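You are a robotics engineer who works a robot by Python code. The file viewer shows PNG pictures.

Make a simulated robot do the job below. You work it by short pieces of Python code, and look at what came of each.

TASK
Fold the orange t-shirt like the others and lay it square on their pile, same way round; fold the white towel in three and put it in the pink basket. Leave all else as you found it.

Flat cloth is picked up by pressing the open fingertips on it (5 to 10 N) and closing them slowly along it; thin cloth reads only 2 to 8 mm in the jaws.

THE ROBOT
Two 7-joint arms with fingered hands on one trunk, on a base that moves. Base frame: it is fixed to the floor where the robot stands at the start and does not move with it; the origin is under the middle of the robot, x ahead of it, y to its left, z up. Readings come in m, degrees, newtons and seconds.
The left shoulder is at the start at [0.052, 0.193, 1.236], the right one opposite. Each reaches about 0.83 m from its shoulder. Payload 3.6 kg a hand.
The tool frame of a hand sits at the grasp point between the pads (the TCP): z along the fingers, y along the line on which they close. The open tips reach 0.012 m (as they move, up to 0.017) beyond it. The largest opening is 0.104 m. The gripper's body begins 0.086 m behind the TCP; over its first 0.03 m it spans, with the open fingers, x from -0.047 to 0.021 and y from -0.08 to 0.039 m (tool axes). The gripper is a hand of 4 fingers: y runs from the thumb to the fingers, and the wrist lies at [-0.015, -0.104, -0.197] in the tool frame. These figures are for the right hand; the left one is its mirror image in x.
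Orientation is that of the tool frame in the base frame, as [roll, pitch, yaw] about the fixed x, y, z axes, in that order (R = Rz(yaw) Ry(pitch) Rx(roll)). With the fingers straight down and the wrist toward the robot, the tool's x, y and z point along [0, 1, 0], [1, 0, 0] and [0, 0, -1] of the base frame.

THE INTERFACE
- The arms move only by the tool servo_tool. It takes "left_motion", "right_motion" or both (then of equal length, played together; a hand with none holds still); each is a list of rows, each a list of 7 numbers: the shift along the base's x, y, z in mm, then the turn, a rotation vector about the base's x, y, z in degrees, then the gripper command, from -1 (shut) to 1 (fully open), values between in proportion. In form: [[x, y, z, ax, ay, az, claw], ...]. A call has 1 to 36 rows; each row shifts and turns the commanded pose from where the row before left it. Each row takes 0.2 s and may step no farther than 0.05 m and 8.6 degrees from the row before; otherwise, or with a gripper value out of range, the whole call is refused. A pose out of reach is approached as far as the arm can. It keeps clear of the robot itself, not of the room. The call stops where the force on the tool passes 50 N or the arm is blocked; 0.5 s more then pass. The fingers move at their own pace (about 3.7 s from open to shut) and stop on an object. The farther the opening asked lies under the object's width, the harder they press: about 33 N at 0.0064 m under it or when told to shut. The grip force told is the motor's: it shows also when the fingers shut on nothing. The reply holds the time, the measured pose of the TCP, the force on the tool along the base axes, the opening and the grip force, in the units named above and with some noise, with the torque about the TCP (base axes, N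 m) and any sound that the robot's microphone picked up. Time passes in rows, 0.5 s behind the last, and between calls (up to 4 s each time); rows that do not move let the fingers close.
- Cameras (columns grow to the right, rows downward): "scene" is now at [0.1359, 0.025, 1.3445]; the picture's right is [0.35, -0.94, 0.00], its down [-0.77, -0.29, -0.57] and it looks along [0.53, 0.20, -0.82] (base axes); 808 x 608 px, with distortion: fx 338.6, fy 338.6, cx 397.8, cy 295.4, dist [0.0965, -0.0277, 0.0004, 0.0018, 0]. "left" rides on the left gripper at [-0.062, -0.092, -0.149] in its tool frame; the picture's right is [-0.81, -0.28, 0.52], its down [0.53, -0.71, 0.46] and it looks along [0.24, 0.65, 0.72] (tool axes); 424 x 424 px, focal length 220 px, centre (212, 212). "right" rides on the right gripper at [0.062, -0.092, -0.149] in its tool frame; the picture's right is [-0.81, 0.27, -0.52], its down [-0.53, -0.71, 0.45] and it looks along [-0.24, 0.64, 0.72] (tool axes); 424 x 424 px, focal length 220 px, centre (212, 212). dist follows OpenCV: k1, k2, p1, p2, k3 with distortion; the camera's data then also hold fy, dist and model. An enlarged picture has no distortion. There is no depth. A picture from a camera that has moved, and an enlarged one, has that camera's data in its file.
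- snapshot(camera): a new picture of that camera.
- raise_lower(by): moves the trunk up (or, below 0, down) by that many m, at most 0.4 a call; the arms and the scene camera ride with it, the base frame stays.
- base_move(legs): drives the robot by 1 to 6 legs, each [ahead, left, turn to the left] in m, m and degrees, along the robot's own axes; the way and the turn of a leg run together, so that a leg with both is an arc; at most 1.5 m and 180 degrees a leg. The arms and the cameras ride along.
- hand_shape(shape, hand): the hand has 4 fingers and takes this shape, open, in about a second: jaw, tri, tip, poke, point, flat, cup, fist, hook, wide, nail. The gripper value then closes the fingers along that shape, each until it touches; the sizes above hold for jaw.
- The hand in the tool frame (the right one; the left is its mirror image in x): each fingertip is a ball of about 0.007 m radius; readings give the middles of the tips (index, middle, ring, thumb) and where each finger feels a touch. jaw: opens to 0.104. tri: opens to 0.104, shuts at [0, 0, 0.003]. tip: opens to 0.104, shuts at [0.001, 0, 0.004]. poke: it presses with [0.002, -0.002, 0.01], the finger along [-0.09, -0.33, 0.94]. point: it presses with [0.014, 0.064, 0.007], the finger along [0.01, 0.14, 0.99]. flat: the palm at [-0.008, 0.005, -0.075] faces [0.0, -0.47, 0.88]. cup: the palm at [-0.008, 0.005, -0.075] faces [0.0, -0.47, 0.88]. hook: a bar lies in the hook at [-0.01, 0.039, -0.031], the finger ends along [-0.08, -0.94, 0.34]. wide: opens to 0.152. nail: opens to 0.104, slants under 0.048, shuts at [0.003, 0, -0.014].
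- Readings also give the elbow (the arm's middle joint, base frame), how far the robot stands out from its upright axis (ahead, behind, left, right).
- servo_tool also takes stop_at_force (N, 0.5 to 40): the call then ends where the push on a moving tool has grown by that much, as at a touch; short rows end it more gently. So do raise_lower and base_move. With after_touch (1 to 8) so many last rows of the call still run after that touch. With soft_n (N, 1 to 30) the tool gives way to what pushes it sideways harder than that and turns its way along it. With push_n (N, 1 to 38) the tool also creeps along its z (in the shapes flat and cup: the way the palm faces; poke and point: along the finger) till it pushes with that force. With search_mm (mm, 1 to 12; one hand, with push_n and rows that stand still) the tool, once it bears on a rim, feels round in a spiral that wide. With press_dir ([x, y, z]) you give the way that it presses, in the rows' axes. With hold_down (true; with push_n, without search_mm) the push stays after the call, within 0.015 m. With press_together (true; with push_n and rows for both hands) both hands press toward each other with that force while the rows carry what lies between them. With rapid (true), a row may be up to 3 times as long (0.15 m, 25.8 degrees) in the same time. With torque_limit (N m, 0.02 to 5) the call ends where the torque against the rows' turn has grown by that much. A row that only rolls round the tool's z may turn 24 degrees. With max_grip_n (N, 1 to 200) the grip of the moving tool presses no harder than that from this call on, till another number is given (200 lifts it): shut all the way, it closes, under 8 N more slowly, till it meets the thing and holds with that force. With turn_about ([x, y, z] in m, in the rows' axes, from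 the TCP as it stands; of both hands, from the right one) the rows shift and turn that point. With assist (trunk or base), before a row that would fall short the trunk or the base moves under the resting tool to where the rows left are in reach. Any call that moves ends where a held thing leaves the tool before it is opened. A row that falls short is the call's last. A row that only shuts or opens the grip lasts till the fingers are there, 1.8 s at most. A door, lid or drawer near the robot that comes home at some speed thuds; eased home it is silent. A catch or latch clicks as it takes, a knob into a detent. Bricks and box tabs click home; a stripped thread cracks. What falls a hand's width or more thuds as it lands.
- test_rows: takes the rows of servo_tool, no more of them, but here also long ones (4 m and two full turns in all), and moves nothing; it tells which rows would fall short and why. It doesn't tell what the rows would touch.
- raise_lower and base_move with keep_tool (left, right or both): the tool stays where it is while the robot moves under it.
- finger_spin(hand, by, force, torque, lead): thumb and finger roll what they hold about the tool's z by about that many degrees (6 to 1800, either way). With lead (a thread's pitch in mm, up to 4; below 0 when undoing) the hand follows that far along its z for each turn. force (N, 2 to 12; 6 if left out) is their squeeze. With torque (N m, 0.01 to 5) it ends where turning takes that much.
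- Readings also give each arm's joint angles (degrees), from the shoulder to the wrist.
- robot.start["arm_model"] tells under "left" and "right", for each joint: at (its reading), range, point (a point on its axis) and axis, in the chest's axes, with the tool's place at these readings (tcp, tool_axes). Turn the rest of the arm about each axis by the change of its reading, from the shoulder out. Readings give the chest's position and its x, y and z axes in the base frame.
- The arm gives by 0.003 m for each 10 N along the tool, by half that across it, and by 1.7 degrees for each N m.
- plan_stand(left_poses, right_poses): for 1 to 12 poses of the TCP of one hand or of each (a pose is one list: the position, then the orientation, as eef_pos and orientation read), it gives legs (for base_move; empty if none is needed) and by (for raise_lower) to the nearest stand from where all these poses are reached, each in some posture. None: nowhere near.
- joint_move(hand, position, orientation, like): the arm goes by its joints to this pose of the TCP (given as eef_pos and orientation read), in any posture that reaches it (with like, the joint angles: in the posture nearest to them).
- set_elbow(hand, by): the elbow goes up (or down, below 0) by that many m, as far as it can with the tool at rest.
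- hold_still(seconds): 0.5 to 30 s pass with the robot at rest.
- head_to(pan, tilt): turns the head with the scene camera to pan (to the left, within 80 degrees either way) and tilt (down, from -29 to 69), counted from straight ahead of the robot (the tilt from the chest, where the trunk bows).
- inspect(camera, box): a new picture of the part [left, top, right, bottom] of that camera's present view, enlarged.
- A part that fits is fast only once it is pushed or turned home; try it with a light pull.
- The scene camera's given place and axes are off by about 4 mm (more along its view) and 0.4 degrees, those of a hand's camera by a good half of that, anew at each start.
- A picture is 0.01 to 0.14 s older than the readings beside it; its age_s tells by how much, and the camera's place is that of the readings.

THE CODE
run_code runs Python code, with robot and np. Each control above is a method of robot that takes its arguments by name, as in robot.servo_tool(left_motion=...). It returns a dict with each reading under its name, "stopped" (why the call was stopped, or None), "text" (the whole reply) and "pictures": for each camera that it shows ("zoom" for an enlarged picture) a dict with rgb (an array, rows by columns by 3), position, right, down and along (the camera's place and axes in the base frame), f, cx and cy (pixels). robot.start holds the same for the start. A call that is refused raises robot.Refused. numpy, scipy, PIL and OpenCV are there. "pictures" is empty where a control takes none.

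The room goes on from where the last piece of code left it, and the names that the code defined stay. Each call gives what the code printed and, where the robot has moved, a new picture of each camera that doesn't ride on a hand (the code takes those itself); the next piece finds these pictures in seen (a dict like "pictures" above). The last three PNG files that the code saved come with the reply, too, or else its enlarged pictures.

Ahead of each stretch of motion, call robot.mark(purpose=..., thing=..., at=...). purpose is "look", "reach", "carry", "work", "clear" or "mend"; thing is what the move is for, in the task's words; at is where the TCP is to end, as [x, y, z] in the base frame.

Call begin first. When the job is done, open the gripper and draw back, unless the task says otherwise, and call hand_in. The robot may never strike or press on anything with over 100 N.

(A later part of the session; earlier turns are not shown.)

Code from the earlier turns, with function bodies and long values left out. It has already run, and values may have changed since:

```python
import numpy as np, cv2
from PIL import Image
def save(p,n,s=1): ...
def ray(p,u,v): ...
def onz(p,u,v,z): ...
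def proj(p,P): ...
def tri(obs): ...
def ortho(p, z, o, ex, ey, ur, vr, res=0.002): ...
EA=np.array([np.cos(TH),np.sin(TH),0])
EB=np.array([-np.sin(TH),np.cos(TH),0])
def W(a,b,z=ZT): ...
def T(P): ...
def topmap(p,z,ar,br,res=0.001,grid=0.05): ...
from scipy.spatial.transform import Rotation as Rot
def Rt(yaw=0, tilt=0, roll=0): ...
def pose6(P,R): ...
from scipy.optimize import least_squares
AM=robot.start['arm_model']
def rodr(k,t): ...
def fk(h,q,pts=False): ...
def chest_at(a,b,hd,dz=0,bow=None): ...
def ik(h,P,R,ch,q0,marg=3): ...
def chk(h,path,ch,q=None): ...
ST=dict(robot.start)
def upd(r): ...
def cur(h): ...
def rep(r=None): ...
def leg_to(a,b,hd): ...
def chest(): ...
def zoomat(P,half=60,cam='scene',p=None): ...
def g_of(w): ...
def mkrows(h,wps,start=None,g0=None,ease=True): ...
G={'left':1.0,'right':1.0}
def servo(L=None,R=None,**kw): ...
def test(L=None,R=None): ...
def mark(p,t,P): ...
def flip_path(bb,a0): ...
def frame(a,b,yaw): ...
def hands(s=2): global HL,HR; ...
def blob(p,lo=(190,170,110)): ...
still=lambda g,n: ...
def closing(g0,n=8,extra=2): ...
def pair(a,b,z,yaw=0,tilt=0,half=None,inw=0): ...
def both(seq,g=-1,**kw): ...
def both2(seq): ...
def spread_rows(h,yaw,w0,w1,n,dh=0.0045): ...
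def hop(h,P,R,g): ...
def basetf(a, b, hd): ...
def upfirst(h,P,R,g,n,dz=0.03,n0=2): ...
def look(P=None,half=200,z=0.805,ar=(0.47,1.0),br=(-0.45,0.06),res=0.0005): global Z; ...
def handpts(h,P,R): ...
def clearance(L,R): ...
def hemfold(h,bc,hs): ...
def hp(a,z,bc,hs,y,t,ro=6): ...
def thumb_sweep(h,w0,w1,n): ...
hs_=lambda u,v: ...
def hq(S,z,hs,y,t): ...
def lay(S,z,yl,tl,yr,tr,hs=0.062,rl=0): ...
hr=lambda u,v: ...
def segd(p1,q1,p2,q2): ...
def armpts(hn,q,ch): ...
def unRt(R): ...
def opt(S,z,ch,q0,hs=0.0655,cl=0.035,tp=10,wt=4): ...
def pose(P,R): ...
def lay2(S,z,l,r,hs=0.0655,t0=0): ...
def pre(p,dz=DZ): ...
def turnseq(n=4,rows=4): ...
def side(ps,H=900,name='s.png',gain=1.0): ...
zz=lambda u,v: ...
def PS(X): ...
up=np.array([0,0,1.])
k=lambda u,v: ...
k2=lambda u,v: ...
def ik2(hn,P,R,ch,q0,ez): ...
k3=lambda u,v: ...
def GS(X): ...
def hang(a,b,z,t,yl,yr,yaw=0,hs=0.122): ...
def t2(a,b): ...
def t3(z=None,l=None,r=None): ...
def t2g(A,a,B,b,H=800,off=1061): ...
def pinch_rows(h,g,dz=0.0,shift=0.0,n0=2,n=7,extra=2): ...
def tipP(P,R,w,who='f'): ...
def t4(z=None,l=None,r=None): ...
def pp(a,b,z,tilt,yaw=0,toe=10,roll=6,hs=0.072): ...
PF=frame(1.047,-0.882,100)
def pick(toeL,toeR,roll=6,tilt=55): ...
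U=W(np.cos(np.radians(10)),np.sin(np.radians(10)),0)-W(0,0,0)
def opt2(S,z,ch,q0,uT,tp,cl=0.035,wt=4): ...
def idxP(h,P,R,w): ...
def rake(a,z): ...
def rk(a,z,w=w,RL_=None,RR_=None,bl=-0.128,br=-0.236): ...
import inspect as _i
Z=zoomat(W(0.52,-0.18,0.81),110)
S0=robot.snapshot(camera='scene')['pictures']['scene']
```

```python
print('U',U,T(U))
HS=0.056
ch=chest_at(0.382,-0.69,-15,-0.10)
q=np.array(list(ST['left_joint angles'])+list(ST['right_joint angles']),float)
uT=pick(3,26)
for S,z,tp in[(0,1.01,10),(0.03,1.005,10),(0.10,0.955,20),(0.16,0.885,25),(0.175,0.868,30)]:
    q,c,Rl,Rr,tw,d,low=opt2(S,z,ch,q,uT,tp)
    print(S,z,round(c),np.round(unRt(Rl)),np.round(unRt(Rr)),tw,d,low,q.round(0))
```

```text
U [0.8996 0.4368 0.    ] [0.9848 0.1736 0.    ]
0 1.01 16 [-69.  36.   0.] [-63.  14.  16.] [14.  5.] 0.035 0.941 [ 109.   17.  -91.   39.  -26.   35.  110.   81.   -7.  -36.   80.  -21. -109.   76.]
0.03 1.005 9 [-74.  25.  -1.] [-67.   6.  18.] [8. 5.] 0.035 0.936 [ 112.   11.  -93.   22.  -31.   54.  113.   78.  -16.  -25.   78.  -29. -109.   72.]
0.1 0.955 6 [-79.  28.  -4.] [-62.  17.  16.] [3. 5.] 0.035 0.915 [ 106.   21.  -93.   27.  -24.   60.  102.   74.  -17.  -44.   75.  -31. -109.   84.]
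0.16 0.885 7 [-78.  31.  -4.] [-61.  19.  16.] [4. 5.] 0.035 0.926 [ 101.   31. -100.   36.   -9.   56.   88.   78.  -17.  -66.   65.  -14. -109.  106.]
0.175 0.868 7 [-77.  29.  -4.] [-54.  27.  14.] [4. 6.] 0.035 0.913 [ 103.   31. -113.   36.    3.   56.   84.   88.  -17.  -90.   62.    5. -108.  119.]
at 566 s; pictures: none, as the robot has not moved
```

```python
BR=-0.219
seq=[((rk(0.505,0.8155,0.072)[0],rk(0.513,0.832,0.094,br=-0.234)[1]),(g_of(0.072),g_of(0.094)),4),
     ((rk(0.505,0.8155,0.072)[0],rk(0.512,0.831,0.094,br=BR)[1]),(g_of(0.072),g_of(0.094)),3),
     (rk(0.505,0.8165,0.055,br=BR),(g_of(0.055),g_of(0.055)),7)]
L=mkrows('left',[(*p[0],g[0],n) for p,g,n in seq],ease=False);R=mkrows('right',[(*p[1],g[1],n) for p,g,n in seq],ease=False)
print(clearance(L,R));test(L,R)
mark('reach','orange t-shirt',seq[-1][0][1][0])
servo(L,R);rep();hands()
Z=zoomat(W(0.52,-0.18,0.81),110);side([Z],900,'z.png')
```

```text
[0.055 0.056 0.056 0.056 0.052 0.046 0.041 0.04  0.039 0.038 0.037 0.037 0.037 0.037]
every row is in reach
left fingertips at the last pose, as now bent (base frame): [[0.527, 0.017, 0.821], [0.522, 0.034, 0.821], [0.517, 0.05, 0.822], [0.473, 0.006, 0.753]]
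right fingertips at the last pose, as now bent (base frame): [[0.551, -0.07, 0.821], [0.562, -0.082, 0.82], [0.57, -0.097, 0.82], [0.509, -0.105, 0.753]]
t 569.1 stopped None base [ 0.0418 -0.1731] 0.2 trunk [-0.463, 0.073]
  l [ 0.4813 -0.1224  0.7899] [127.9, 5.1, 101.9] F [0.0, -0.3, 2.1] w 0.0539 g 0.1 q [28.4, 28.2, -68.2, 93.4, -82.6, -61.3, 117.3]
  r [ 0.4843 -0.2328  0.7902] [128.3, -5.1, 131.0] F [-0.4, -1.5, 2.3] w 0.0554 g 0.0 q [40.2, 41.2, -79.5, 93.9, -90.1, -47.7, 136.7]
at 570 s; pictures: scene, hands.png, z.png
```

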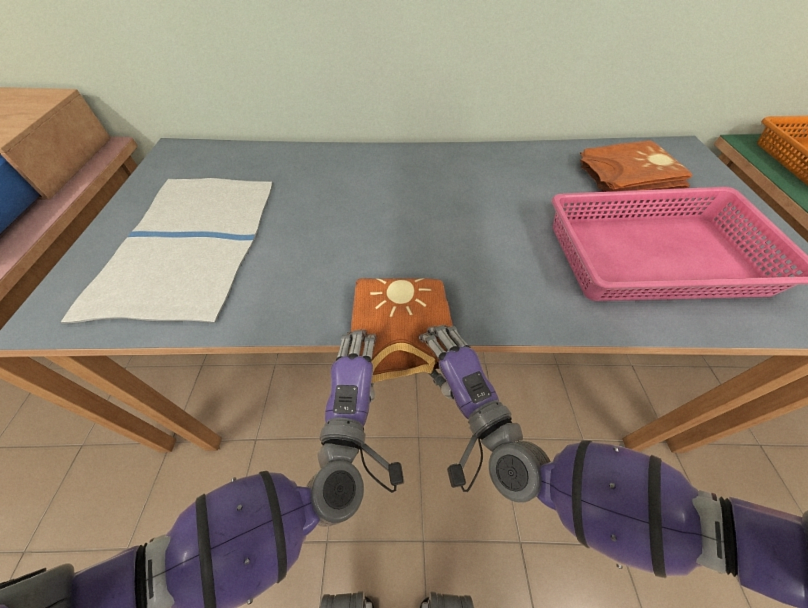

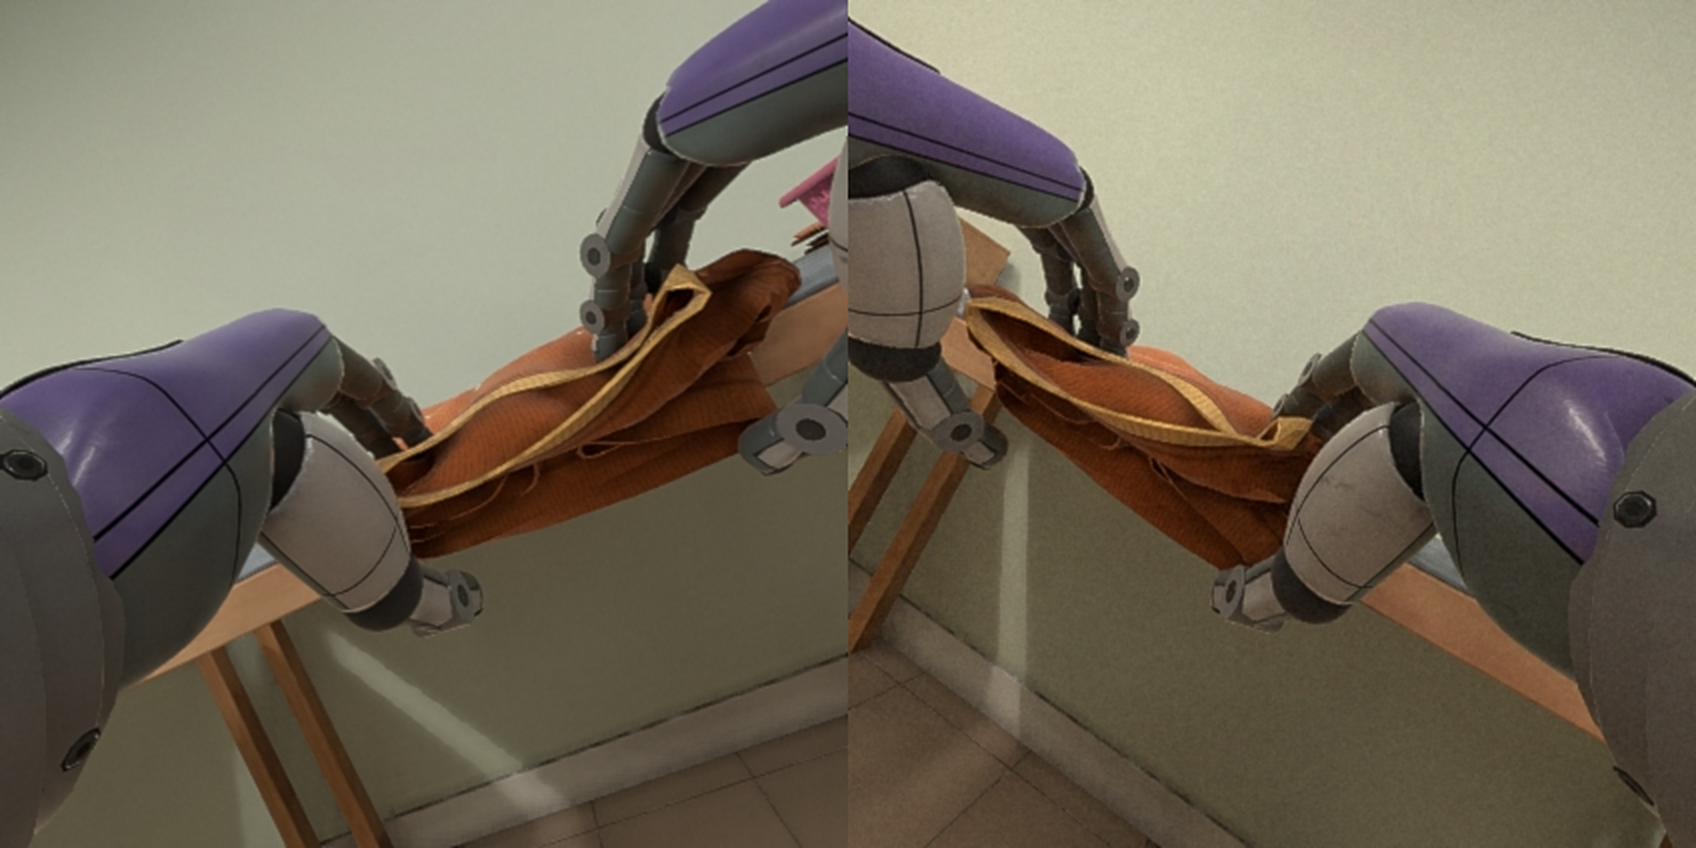

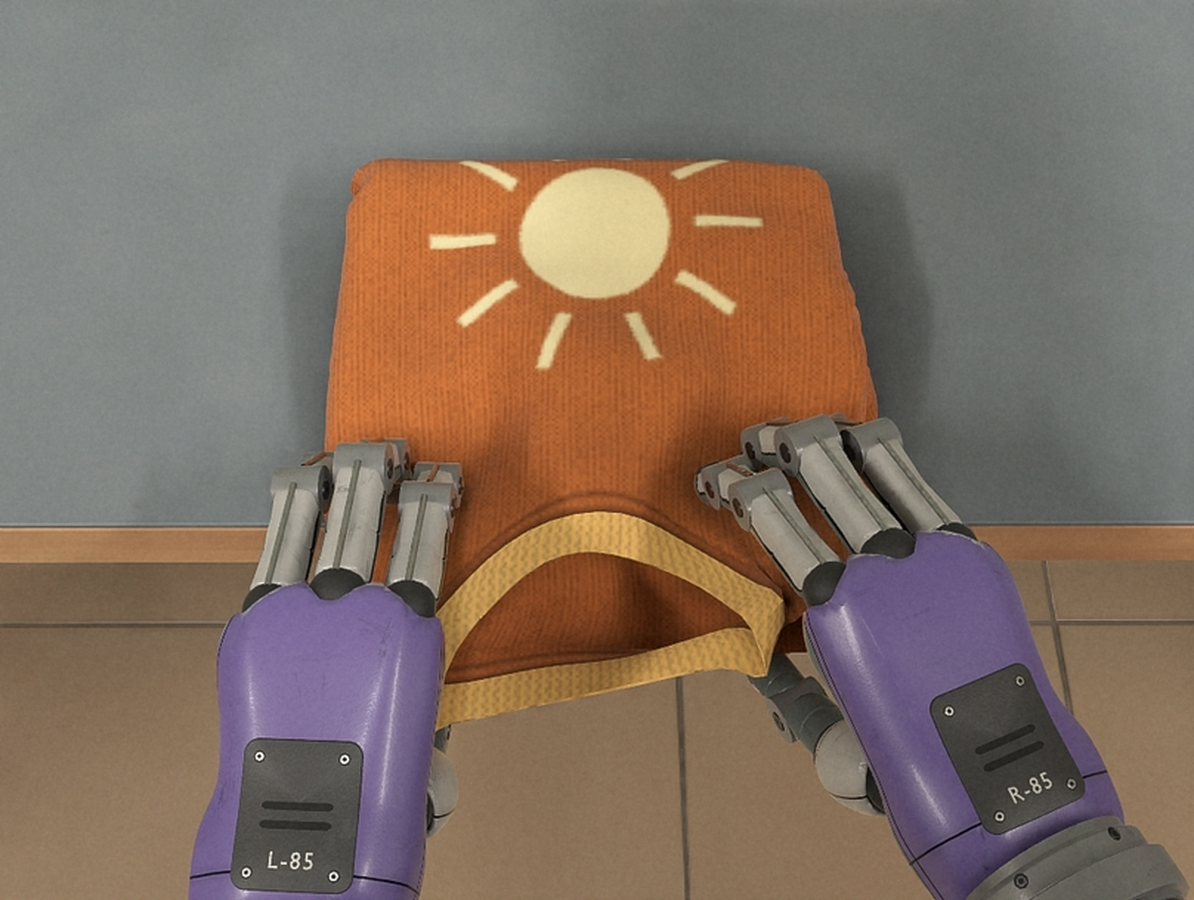

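```python
ZL=robot.inspect(camera='left',box=[180,150,424,394])['pictures']['zoom']
ZR=robot.inspect(camera='right',box=[30,110,274,354])['pictures']['zoom']
def draw(p,pts,gain=1.8):
    im=np.clip(p['rgb']*gain,0,255).astype(np.uint8).copy();s=900/im.shape[0];im=cv2.resize(im,None,fx=s,fy=s,interpolation=cv2.INTER_CUBIC)
    for line,col in pts:
        uv=(proj(p,np.array(line))*s).astype(int)
        for u in uv: cv2.circle(im,tuple(map(int,u)),2,col,-1)
    return im
bs=np.arange(-0.25,-0.099,0.01)
pts=[([W(0.48,b,0.765) for b in bs],(0,255,0)),([W(0.498,b,0.771) for b in np.arange(-0.35,0.0,0.01)],(0,255,255)),([W(0.47,b,0.775) for b in bs],(255,255,255))]
Image.fromarray(np.hstack([draw(ZL,pts),draw(ZR,pts)])).save('zz.png')
print(T(ZL['position']),T(ZR['position']))
```

```text
[ 0.3042 -0.1698  0.8149] [ 0.3017 -0.2529  0.8154]
at 570 s; pictures: zz.png
```

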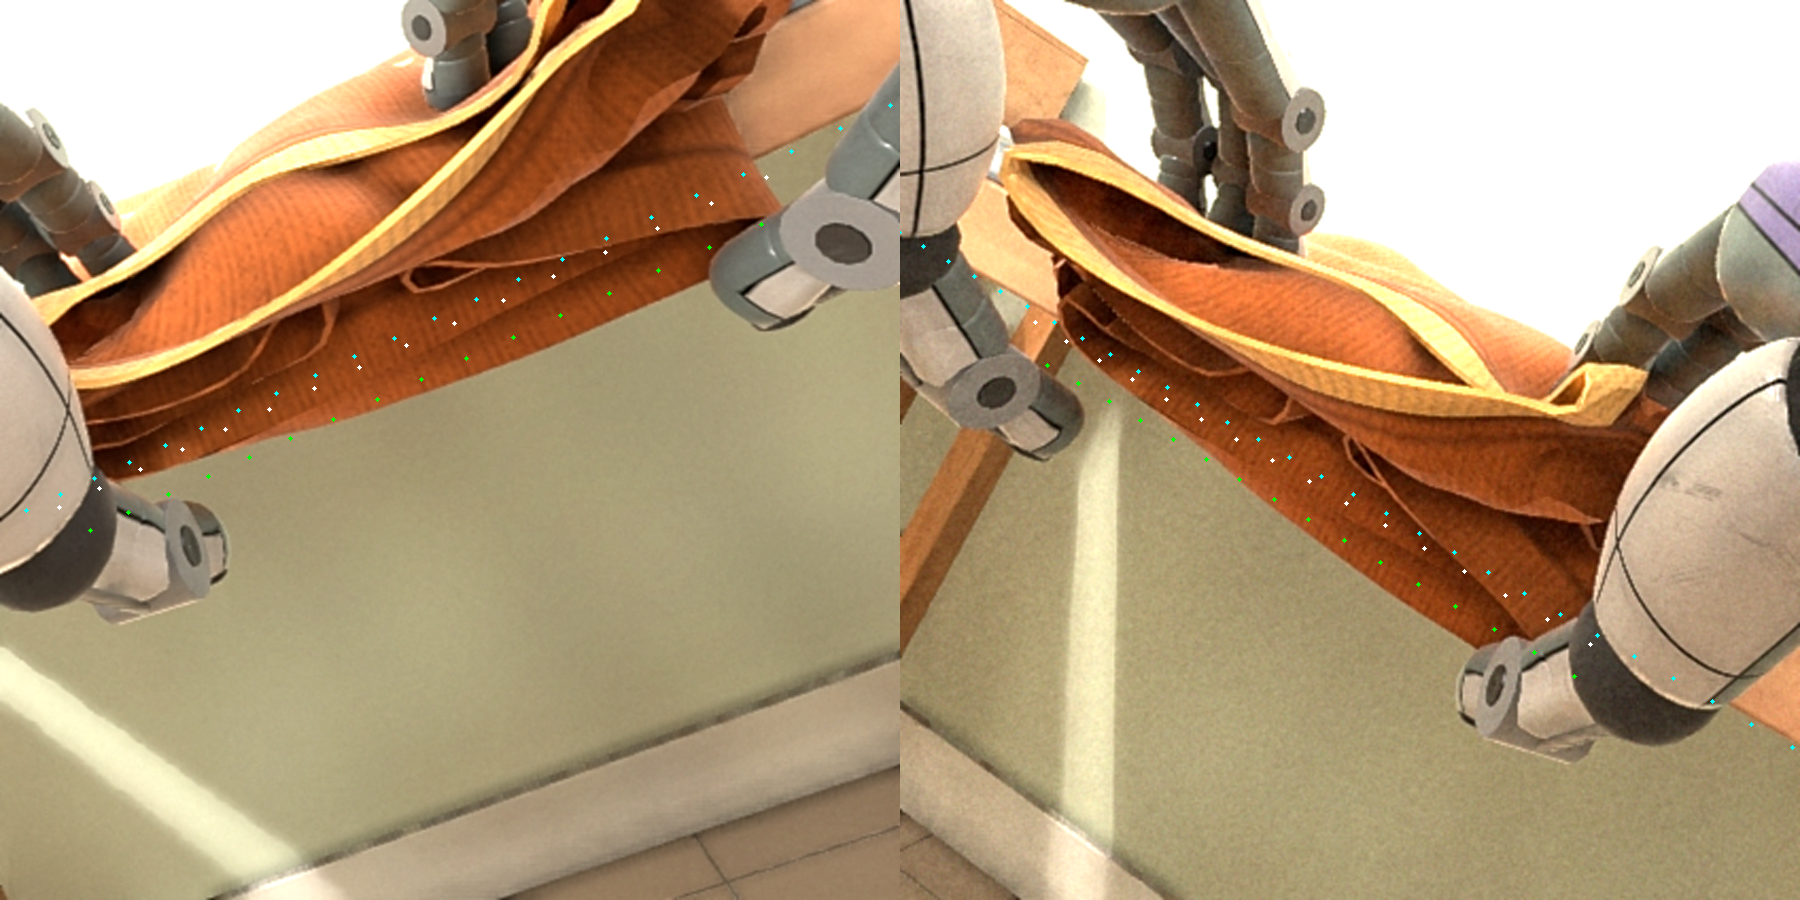

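```python
def rk2(a,z,w,tilt): return rk(a,z,w,Rt(-4,tilt,-5),Rt(25,tilt,5),br=BR)
def thumbs(pair,w): return [T(P+R@np.array([0,-(w+0.0145)/2,0.003])).round(3) for P,R in pair]
sc=[(0.505,0.8165,0.064,62,3),(0.505,0.8165,0.064,77,3),(0.505,0.8165,0.048,73,3),(0.505,0.8165,0.032,66,3),(0.505,0.818,0.02,57,3),(0.505,0.826,0.012,52,2),(0.505,0.834,0.0,52,3)]
for a,z,w_,t,n in sc: print(a,z,w_,t,thumbs(rk2(a,z,w_,t),w_))
L,R=both2([(rk2(a,z,w_,t),g_of(w_),n) for a,z,w_,t,n in sc])
print(clearance(L,R));test(L,R)
```

```text
0.505 0.8165 0.064 62 [array([ 0.468, -0.125,  0.747]), array([ 0.472, -0.235,  0.747])]
0.505 0.8165 0.064 77 [array([ 0.487, -0.127,  0.74 ]), array([ 0.489, -0.226,  0.74 ])]
0.505 0.8165 0.048 73 [array([ 0.487, -0.126,  0.756]), array([ 0.489, -0.227,  0.756])]
0.505 0.8165 0.032 66 [array([ 0.486, -0.124,  0.774]), array([ 0.489, -0.229,  0.774])]
0.505 0.818 0.02 57 [array([ 0.486, -0.123,  0.789]), array([ 0.489, -0.23 ,  0.789])]
0.505 0.826 0.012 52 [array([ 0.489, -0.123,  0.805]), array([ 0.492, -0.23 ,  0.805])]
0.505 0.834 0.0 52 [array([ 0.496, -0.122,  0.822]), array([ 0.499, -0.227,  0.822])]
[0.037 0.034 0.031 0.026 0.019 0.013 0.015 0.016 0.018 0.021 0.023 0.026 0.028 0.03  0.032 0.033 0.033 0.033 0.033 0.032]
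every row is in reach
left fingertips at the last pose, as now bent (base frame): [[0.539, 0.021, 0.855], [0.535, 0.037, 0.853], [0.529, 0.052, 0.854], [0.495, 0.013, 0.8]]
right fingertips at the last pose, as now bent (base frame): [[0.561, -0.062, 0.854], [0.572, -0.074, 0.853], [0.581, -0.089, 0.854], [0.528, -0.092, 0.799]]
at 570 s; pictures: scene
```

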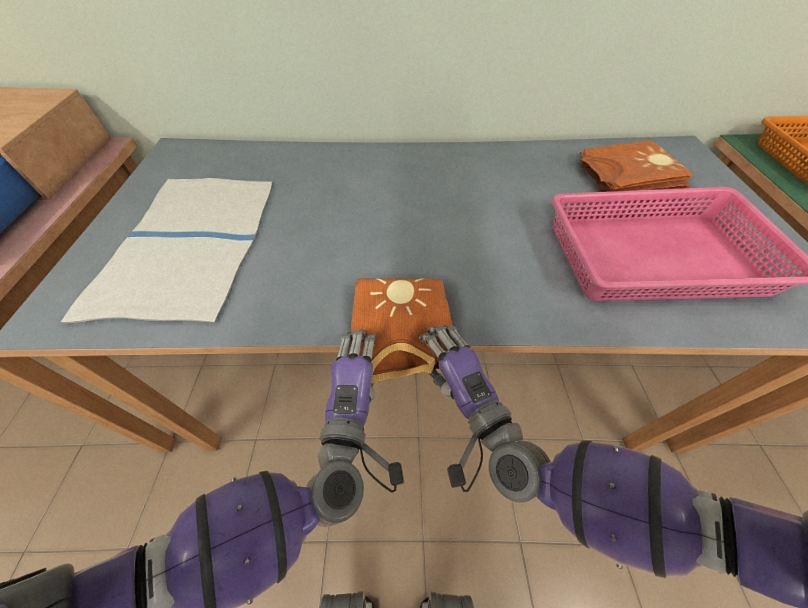

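```python
def rk2(a,z,w,tilt):
    k=(tilt-52)/25
    return rk(a,z,w,Rt(-4-4*k,tilt,-5),Rt(25+2*k,tilt,5),br=BR)
sc=[(0.505,0.8165,0.064,62,3),(0.505,0.8165,0.064,77,3),(0.505,0.8165,0.048,74,3),(0.505,0.8165,0.034,67,3)]
L,R=both2([(rk2(a,z,w_,t),g_of(w_),n) for a,z,w_,t,n in sc])
print(clearance(L,R))
mark('reach','orange t-shirt',rk2(*sc[-1][:4])[1][0])
servo(L,R);rep();hands()
```

```text
[0.039 0.039 0.038 0.037 0.034 0.032 0.033 0.034 0.034 0.035 0.036 0.036]
t 573.1 stopped None base [ 0.0419 -0.1731] 0.2 trunk [-0.463, 0.073]
  l [ 0.4947 -0.1228  0.7978] [112.7, 4.8, 99.6] F [1.3, 0.7, 7.9] w 0.0259 g 11.3 q [31.7, 23.5, -71.5, 77.7, -100.7, -70.5, 134.7]
  r [ 0.4954 -0.2272  0.7966] [112.7, -4.9, 132.1] F [-1.1, -2.5, 5.5] w 0.0286 g 15.3 q [41.0, 33.3, -82.2, 77.1, -108.1, -63.6, 153.6]
at 574 s; pictures: scene, hands.png
```

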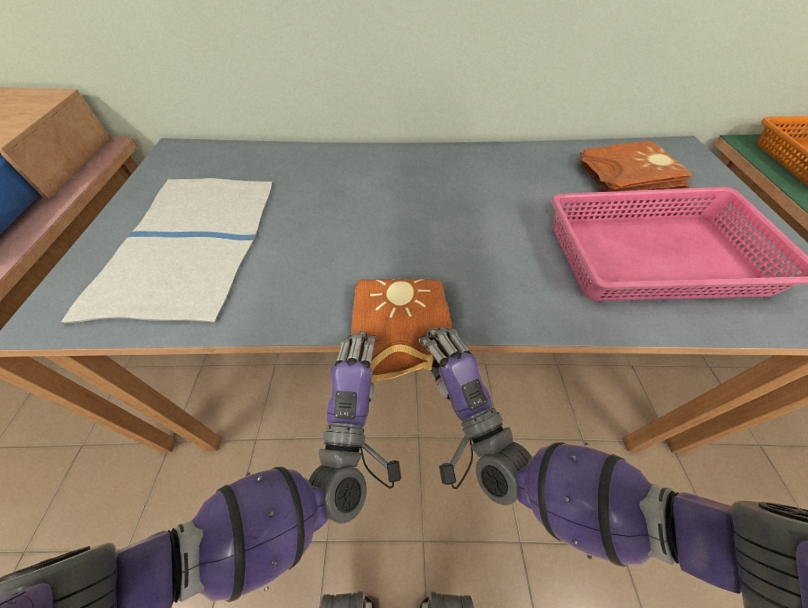

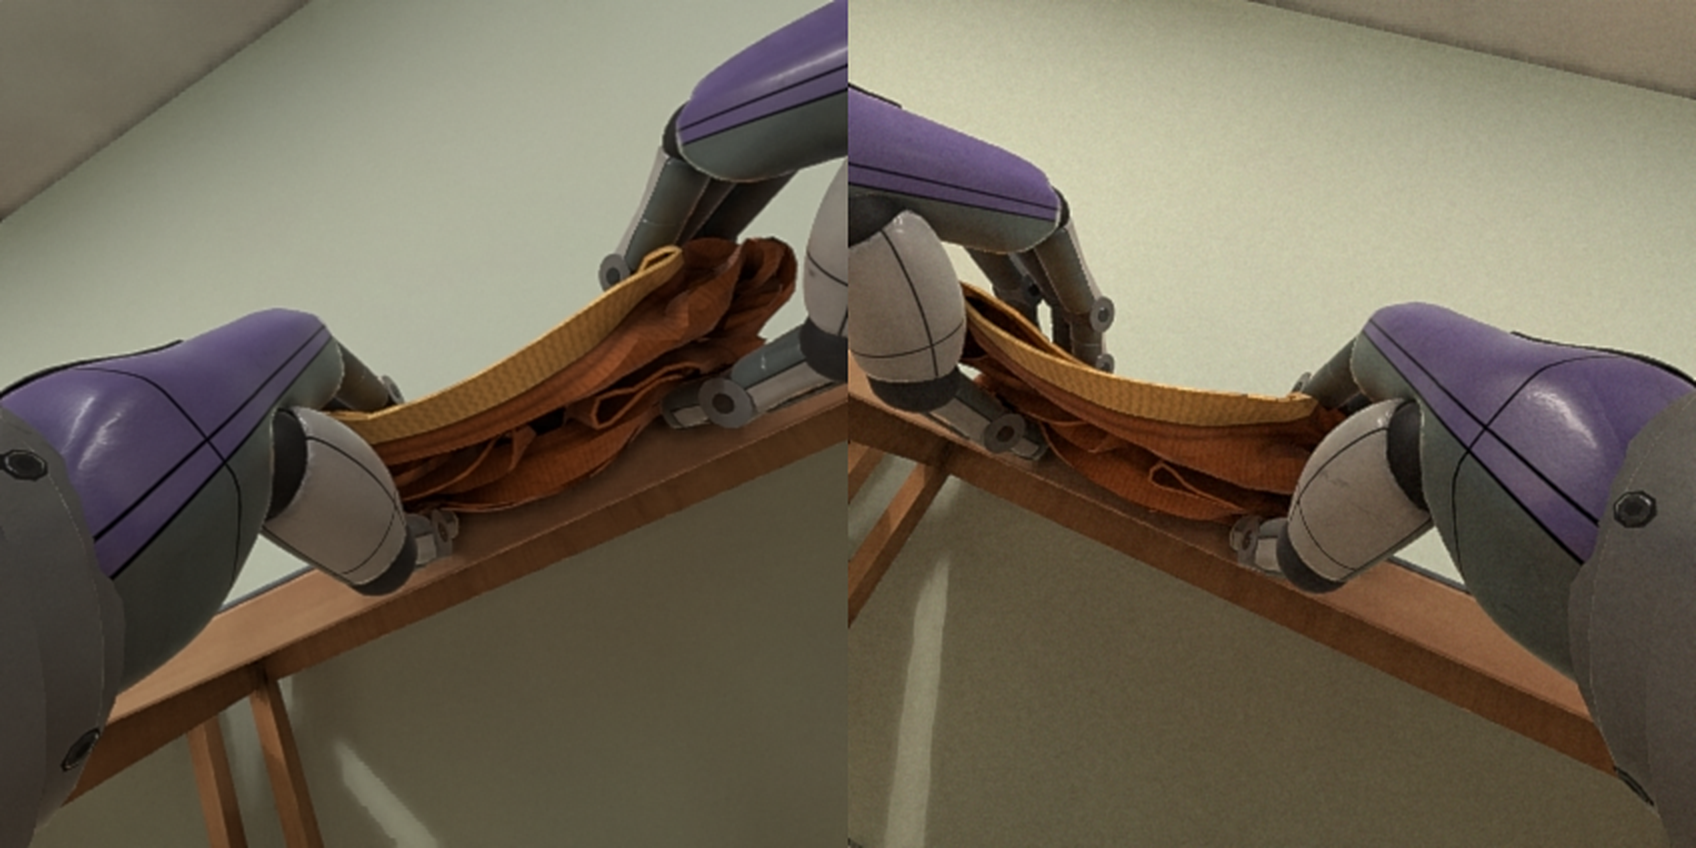

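```python
print(ST['text'][:2500])
for h in('left','right'):
    P,R=cur(h)
    print(h,[T(P+R@np.array(p)).round(3) for p in ST[h+'_fingertips']])
ZL=robot.inspect(camera='left',box=[180,90,424,334])['pictures']['zoom']
ZR=robot.inspect(camera='right',box=[10,90,254,334])['pictures']['zoom']
side([ZL,ZR],900,'zz.png',1.9)
```

```text
time_s: 573.1
left_eef_pos: [0.5094, 0.0174, 0.7978]
left_orientation: [112.7, 4.8, 99.6]
left_ft_force: [1.3, 0.7, 7.9]
left_wrist_torque: [0.04, -0.01, -0.05]
left_width: 0.0259
left_finger_force: 11.3
left_shape: jaw
left_fingertips: [[-0.0048, 0.02, 0.0031], [0.0104, 0.0204, 0.0027], [0.0277, 0.0199, -0.0003], [-0.0018, -0.0009, -0.0041]]
left_joint angles: [31.7, 23.5, -71.5, 77.7, -100.7, -70.5, 134.7]
left_elbow: [0.118, 0.156, 0.944]
right_eef_pos: [0.5387, -0.0828, 0.7966]
right_orientation: [112.7, -4.9, 132.1]
right_ft_force: [-1.1, -2.5, 5.5]
right_wrist_torque: [0.22, -0.31, 0.21]
right_width: 0.0286
right_finger_force: 15.3
right_shape: jaw
right_fingertips: [[0.0057, 0.0175, 0.003], [-0.0109, 0.0218, 0.0031], [-0.028, 0.0234, 0.0008], [0.0014, -0.0054, -0.0024]]
right_touch: [-, -, -, [-0.0035, -0.0029, 0.0056]]
right_joint angles: [41.0, 33.3, -82.2, 77.1, -108.1, -63.6, 153.6]
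right_elbow: [0.325, -0.441, 0.976]
left joints allow a turn about the tool's z of: [90.0, -100.0]
right joints allow a turn about the tool's z of: [190.0, -240.0]
trunk travel left (down, up): [-0.463, 0.073]
robot x, y, heading: [0.0877, -0.155, 16.1]
stands out: [0.48, 0.26, 0.37, 0.41]
chest position: [0.1204, -0.1463, 1.2426]
chest axes: [[0.895, 0.2551, -0.366], [-0.2741, 0.9617, -0.0001], [0.3519, 0.1004, 0.9306]]
head pan, tilt: [0.1, 52.0]
left [array([ 0.505, -0.127,  0.815]), array([ 0.506, -0.112,  0.815]), array([ 0.505, -0.095,  0.814]), array([ 0.49 , -0.124,  0.799])]
right [array([ 0.502, -0.219,  0.812]), array([ 0.511, -0.233,  0.815]), array([ 0.517, -0.25 ,  0.815]), array([ 0.491, -0.228,  0.793])]
at 575 s; pictures: zz.png
```

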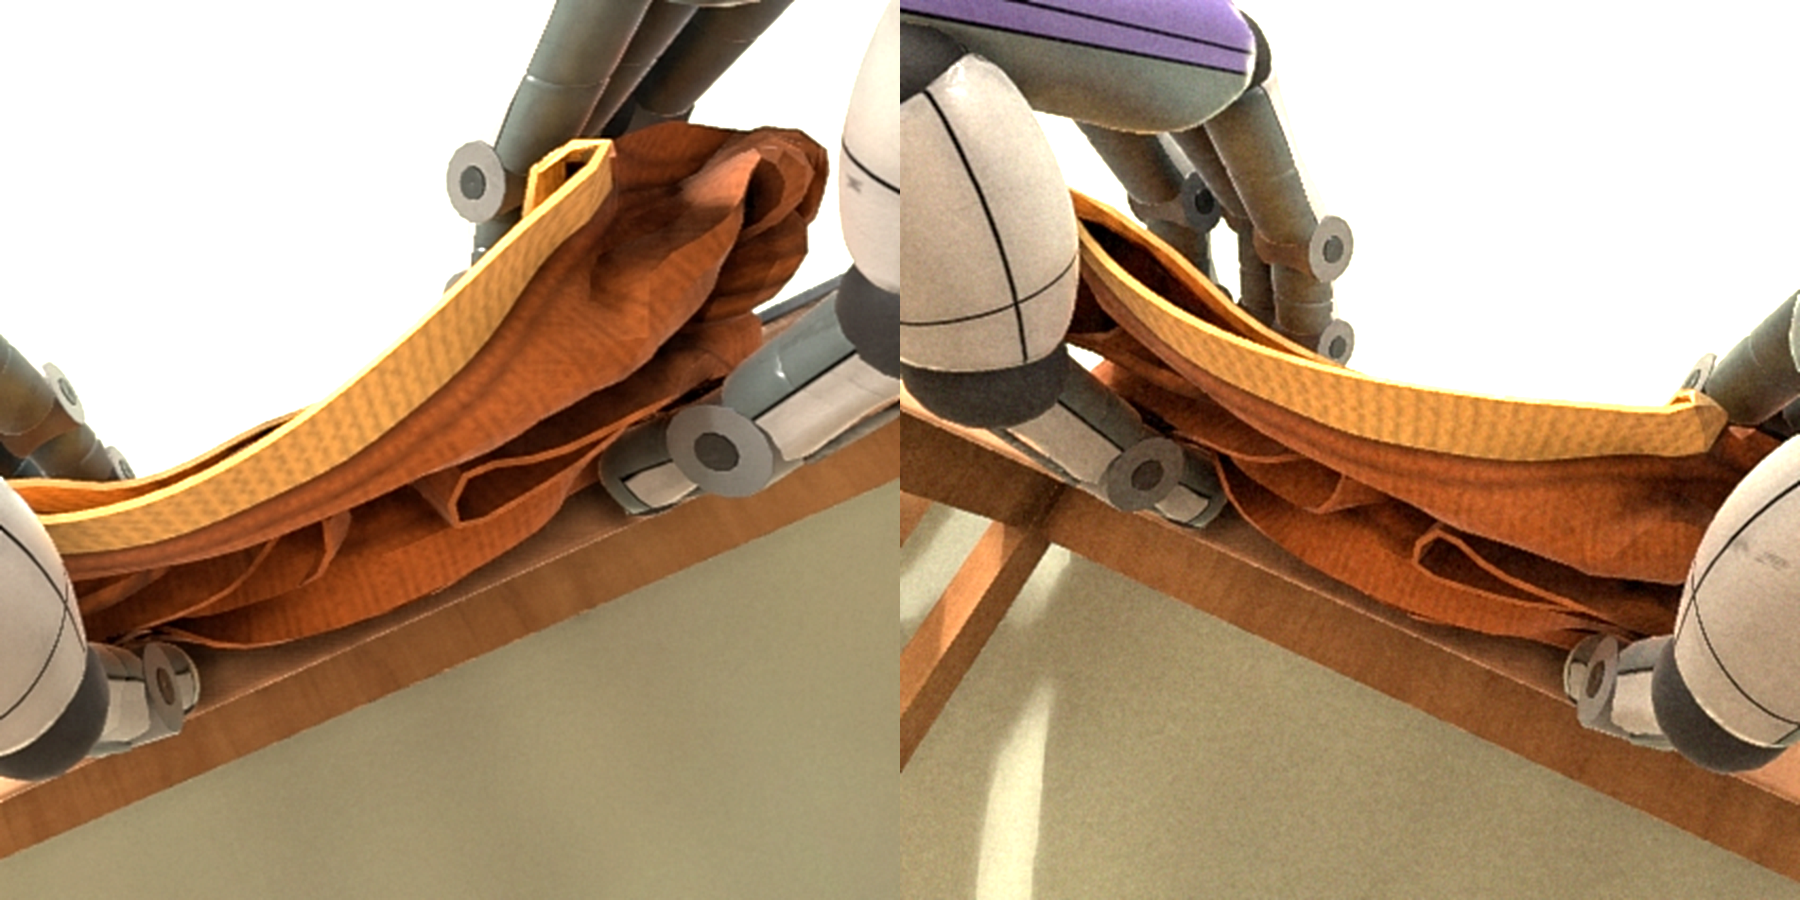

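```python
def pq(a,z,tilt,bl=-0.1225,br=-0.229):
    k=(tilt-52)/25
    return (W(a,bl,z),Rt(-4-4*k,tilt,-5)),(W(a,br,z),Rt(25+2*k,tilt,5))
seq=[(pq(0.493,0.803,66,br=-0.2275),g_of(0.015),2),(pq(0.492,0.815,64,br=-0.228),-1,3),(pq(0.493,0.824,62,br=-0.228),-1,3),(pq(0.503,0.865,55),-1,5)]
L,R=both2(seq)
print(clearance(L,R))
mark('carry','orange t-shirt',seq[-1][0][1][0])
servo(L,R);rep();hands()
Z=zoomat(W(0.52,-0.18,0.84),110);side([Z],900,'z.png')
```

```text
[0.035 0.036 0.036 0.036 0.036 0.036 0.036 0.036 0.036 0.035 0.035 0.035 0.035]
t 577.7 stopped None base [ 0.0418 -0.1731] 0.2 trunk [-0.463, 0.073]
  l [ 0.502  -0.1222  0.8619] [125.2, 5.2, 101.3] F [0.0, -0.2, -0.1] w 0.0097 g 33.1 q [29.1, 31.1, -63.4, 106.1, -76.8, -59.0, 106.2]
  r [ 0.5033 -0.2297  0.8626] [125.2, -5.2, 131.3] F [-0.9, -2.3, -2.0] w 0.0091 g 33.2 q [41.4, 45.5, -74.2, 106.0, -82.4, -44.4, 127.4]
at 578 s; pictures: scene, hands.png, z.png
```

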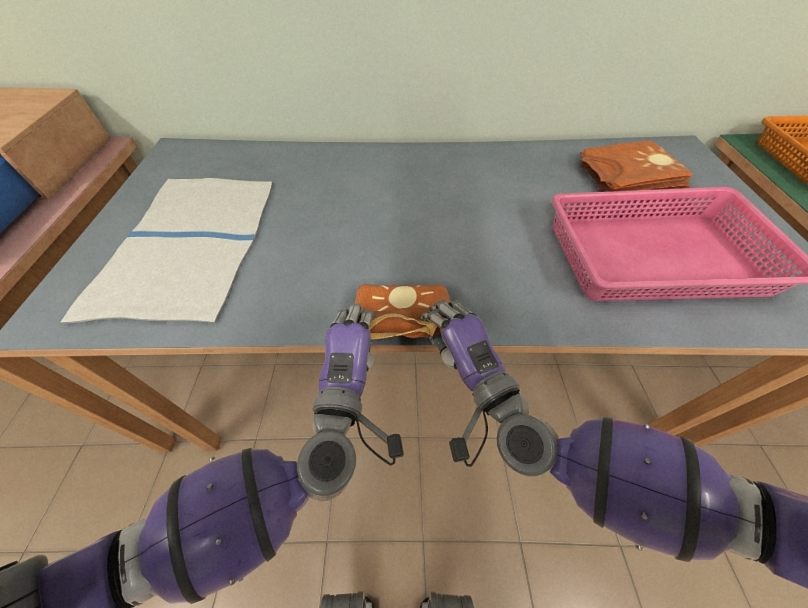

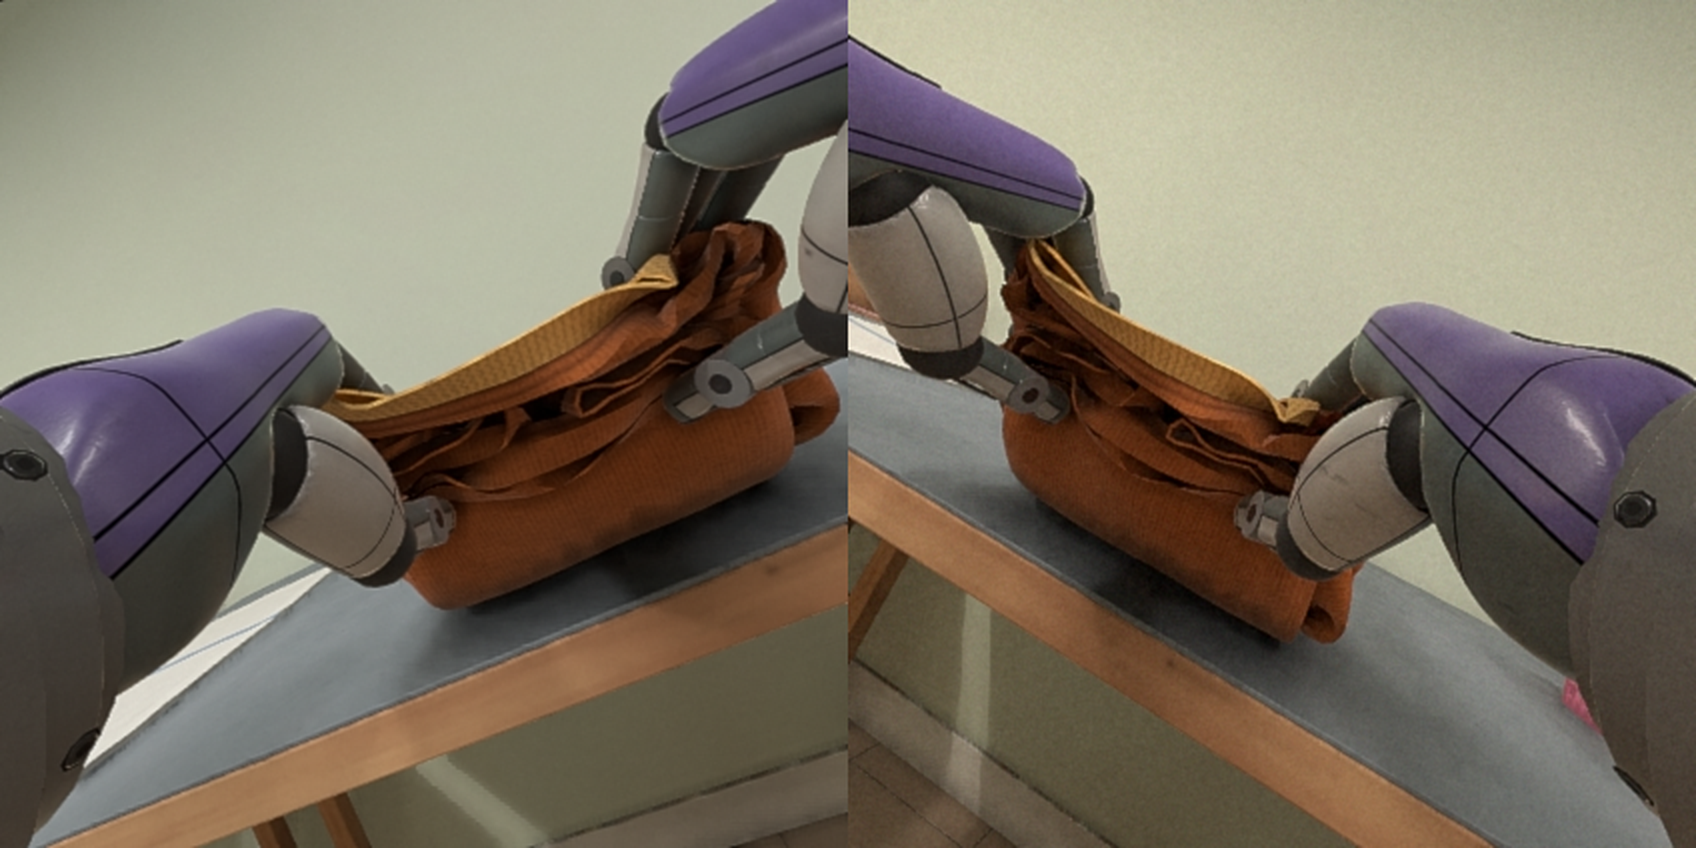

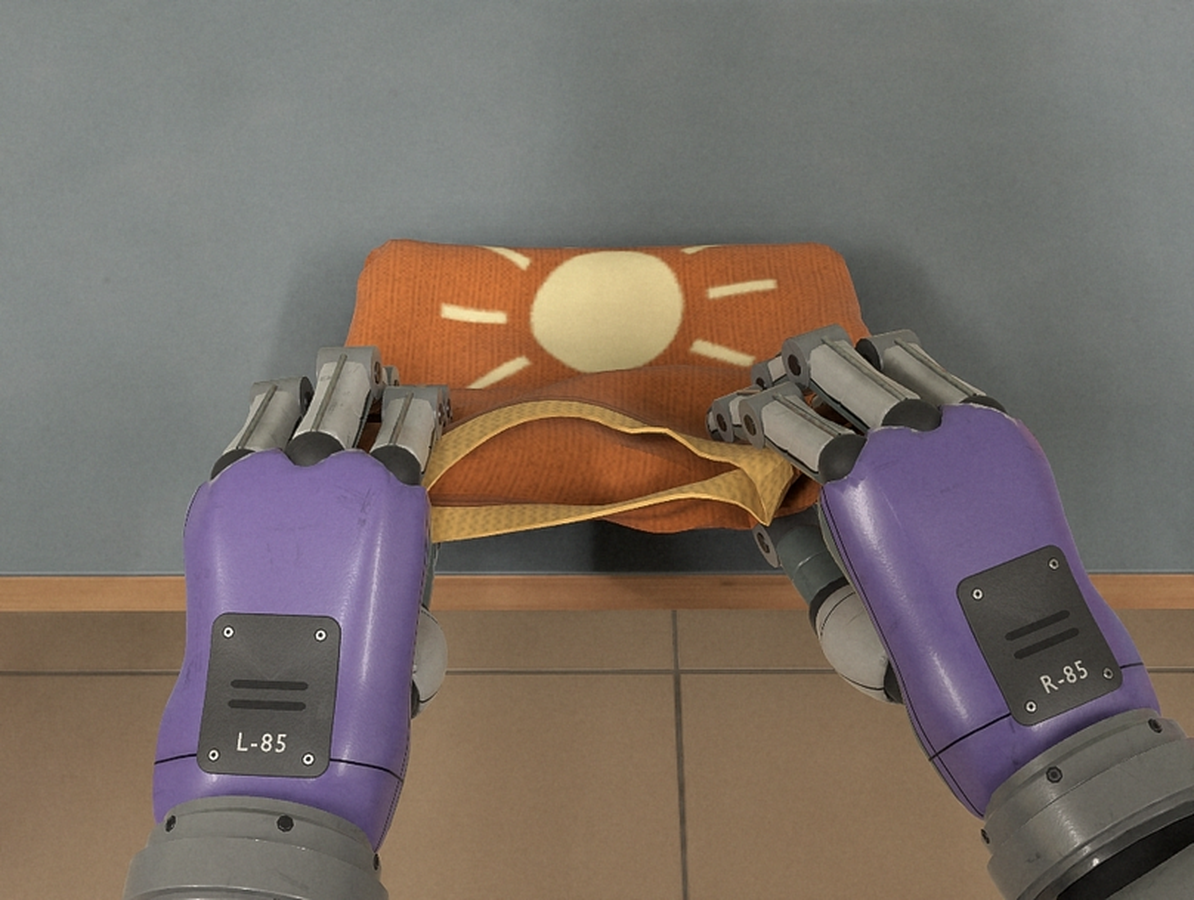

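```python
Pl0,Rl0=cur('left');Pr0,Rr0=cur('right')
HS=float(np.linalg.norm(Pl0-Pr0)/2);print('HS',HS)
uT={'left':Rl0.T@EB,'right':Rr0.T@EB}
def opt3(C,yaw,ch,q0,tp,cl=0.035,wt=4,lowz=0.895):
    rg=np.array(AM['left']['range']+AM['right']['range']);lo=rg[:,0]+6;hi=rg[:,1]-6;lo[3]=lo[10]=22
    q0=np.clip(q0,lo+1e-3,hi-1e-3);zp=Rt(yaw,tp)[:,2]
    u=-np.sin(np.radians(yaw))*EA+np.cos(np.radians(yaw))*EB
    def f(q,full=False):
        Pl,Rl,A,ra=armpts('left',q[:7],ch);Pr,Rr,B,rb=armpts('right',q[7:],ch)
        d=(np.linalg.norm(A[:,None]-B[None],axis=2)-ra[:,None]-rb[None])
        low=np.concatenate([A[3:,2]-ra[3:],B[3:,2]-rb[3:]])
        if full: return Pl,Rl,Pr,Rr,d.min(),low.min(),max((A@EA+ra).max(),(B@EA+rb).max())
        return np.concatenate([(Pl-(C+u*HS))*3000,(Pr-(C-u*HS))*3000,(Rl@uT['left']-u)*12,(Rr@uT['right']-u)*12,(Rl[:,2]-zp)*wt*2,(Rr[:,2]-zp)*wt*2,np.minimum(d-cl,0).ravel()*600,np.minimum(low-lowz,0)*600,(q-q0)*0.005])
    s=least_squares(f,q0,bounds=(lo,hi),max_nfev=60)
    Pl,Rl,Pr,Rr,d,low,amax=f(s.x,True)
    tw=[np.degrees(np.arccos(min(1,R_@uT[k]@u))) for k,R_ in(('left',Rl),('right',Rr))]
    print(T(C).round(3),yaw,'c',round(s.cost),np.round(unRt(Rl)),np.round(unRt(Rr)),'tw',np.round(tw),'d',round(d,3),'low',round(low,3),'amax',round(amax,3),s.x.round(0))
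    return s.x,((C+u*HS,Rl),(C-u*HS,Rr))
qn=lambda:np.array(list(ST['left_joint angles'])+list(ST['right_joint angles']),float)
ch=chest();q=qn();path=[]
for a,b,z,yaw,tp in[(0.535,-0.176,0.92,0,42),(0.57,-0.176,0.99,-3,32),(0.62,-0.176,1.06,-22,25),(0.67,-0.178,1.10,-45,20),(0.70,-0.18,1.11,-65,18)]:
    q,pr=opt3(W(a,b,z),yaw,ch,q,tp,lowz=0.8);path.append(pr)
```

```text
HS 0.053740068849974516
[ 0.535 -0.176  0.92 ] 0 c 5 [-4. 39. -5.] [22. 48.  3.] tw [1. 6.] d 0.035 low 0.913 amax 0.561 [ 38.  32. -56. 121. -36. -63.  75.  51.  48. -73. 118. -50. -44. 100.]
[ 0.57  -0.176  0.99 ] -3 c 5 [-6. 29. -6.] [19. 39.  6.] tw [1. 6.] d 0.035 low 0.937 amax 0.607 [ 51.  29. -46. 124.  -5. -73.  56.  64.  48. -69. 125. -13. -52.  80.]
[ 0.62  -0.176  1.06 ] -22 c 5 [-24.  22.  -6.] [-1. 32.  9.] tw [1. 6.] d 0.035 low 1.006 amax 0.684 [ 70.  30. -40. 107.  36. -66.  30.  74.  33. -61. 123.   0. -84.  75.]
[ 0.67  -0.178  1.1  ] -45 c 5 [-46.  17.  -6.] [-25.  27.  11.] tw [1. 6.] d 0.035 low 1.034 amax 0.759 [  89.   19.  -38.   69.   69.  -67.  -14.   82.   15.  -58.  107.   -5. -108.   78.]
[ 0.7  -0.18  1.11] -65 c 7 [-63.  25.  -4.] [-39.  27.  14.] tw [4. 7.] d 0.034 low 1.003 amax 0.796 [ 100.    8.  -36.   31.   90.  -67.  -56.   74.   -5.  -43.   93.  -31. -109.   69.]
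at 578 s; pictures: none, as the robot has not moved
```

```python
ch2=chest_at(0.382,-0.69,-15,-0.10)
q=np.array([109,17,-91,39,-26,35,110,81,-7,-36,80,-21,-109,76.])
lay=[]
for S,z,tp in[(0,1.01,12),(0.03,1.0,14),(0.09,0.95,22),(0.135,0.885,28),(0.15,0.868,32)]:
    q,pr=opt3(PF(S,0,z),-80,ch2,q,tp);lay.append(pr)
def rel(pr,frm,to,dz):
    # pose pair given for base frm -> same robot-relative pose for base to
    Rz=Rot.from_euler('z',to[2]-frm[2],degrees=True).as_matrix()
    return tuple((W(to[0],to[1],0)+Rz@(P-W(frm[0],frm[1],0))+up*dz,Rz@R) for P,R in pr)
here=(0.042,-0.173,0.2);there=(0.382,-0.69,-15)
layh=[rel(p,there,here,0.10) for p in lay]
for p in layh: print([ (T(P).round(3),np.round(unRt(R))) for P,R in p])
seq=[(path[0],3),(path[1],3),(path[2],4),(path[3],4),(layh[0],4)]
L,R=both(seq);print(clearance(L,R));test(L,R)
seq2=seq+[(layh[1],2),(layh[2],3),(layh[3],3),(layh[4],2)]
L,R=both(seq2);print(clearance(L,R));test(L,R)
```

```text
[ 1.047 -0.882  1.01 ] -80 c 11 [-73.  30.   0.] [-67.   7.  16.] tw [12.  6.] d 0.035 low 0.949 amax 1.144 [ 111.    9.  -93.   22.  -29.   48.  111.   81.  -13.  -25.   75.  -26. -109.   72.]
[ 1.042 -0.852  1.   ] -80 c 8 [-76.  29.  -1.] [-66.   8.  16.] tw [8. 6.] d 0.035 low 0.939 amax 1.14 [ 110.   12.  -91.   22.  -28.   54.  108.   79.  -16.  -28.   76.  -29. -109.   73.]
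[ 1.031 -0.793  0.95 ] -80 c 6 [-80.  31.  -3.] [-62.  17.  15.] tw [4. 5.] d 0.035 low 0.914 amax 1.132 [ 104.   19.  -85.   24.  -27.   61.   99.   74.  -17.  -42.   74.  -32. -108.   83.]
[ 1.024 -0.749  0.885] -80 c 7 [-78.  34.  -3.] [-60.  20.  15.] tw [6. 4.] d 0.035 low 0.904 amax 1.122 [  98.   27.  -95.   32.  -10.   57.   87.   72.  -17.  -57.   67.  -26. -106.   97.]
[ 1.021 -0.734  0.868] -80 c 8 [-77.  36.  -3.] [-59.  21.  15.] tw [7. 4.] d 0.035 low 0.9 amax 1.119 [  96.   30.  -97.   34.   -3.   55.   81.   74.  -17.  -64.   64.  -21. -105.  104.]
[(array([ 0.783, -0.161,  1.11 ]), array([-57.,  30.,   0.])), (array([ 0.685, -0.207,  1.11 ]), array([-52.,   7.,  16.]))]
[(array([ 0.77 , -0.134,  1.1  ]), array([-60.,  29.,  -1.])), (array([ 0.673, -0.18 ,  1.1  ]), array([-51.,   8.,  16.]))]
[(array([ 0.744, -0.08 ,  1.05 ]), array([-65.,  31.,  -3.])), (array([ 0.647, -0.125,  1.05 ]), array([-47.,  17.,  15.]))]
[(array([ 0.725, -0.039,  0.985]), array([-63.,  34.,  -3.])), (array([ 0.628, -0.085,  0.985]), array([-45.,  20.,  15.]))]
[(array([ 0.719, -0.025,  0.968]), array([-62.,  36.,  -3.])), (array([ 0.622, -0.071,  0.968]), array([-44.,  21.,  15.]))]
[0.036 0.034 0.035 0.035 0.035 0.035 0.034 0.034 0.035 0.035 0.034 0.034 0.035 0.027 0.015 0.016 0.026 0.035]
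every row is in reach
left fingertips at the last pose, as now bent (base frame): [[0.806, 0.045, 1.113], [0.815, 0.059, 1.113], [0.821, 0.076, 1.113], [0.793, 0.06, 1.108]]
right fingertips at the last pose, as now bent (base frame): [[0.732, -0.015, 1.108], [0.722, -0.026, 1.104], [0.708, -0.038, 1.104], [0.714, -0.006, 1.11]]
[0.036 0.034 0.035 0.035 0.035 0.035 0.034 0.034 0.035 0.035 0.034 0.034 0.035 0.033 0.019 0.016 0.024 0.034 0.034 0.034 0.034 0.034 0.035 0.035 0.035 0.035 0.035 0.035]
every row is in reach
left fingertips at the last pose, as now bent (base frame): [[0.706, 0.158, 0.973], [0.716, 0.171, 0.972], [0.724, 0.187, 0.97], [0.695, 0.173, 0.966]]
right fingertips at the last pose, as now bent (base frame): [[0.634, 0.099, 0.969], [0.625, 0.086, 0.966], [0.612, 0.074, 0.964], [0.615, 0.107, 0.966]]
at 578 s; pictures: scene
```

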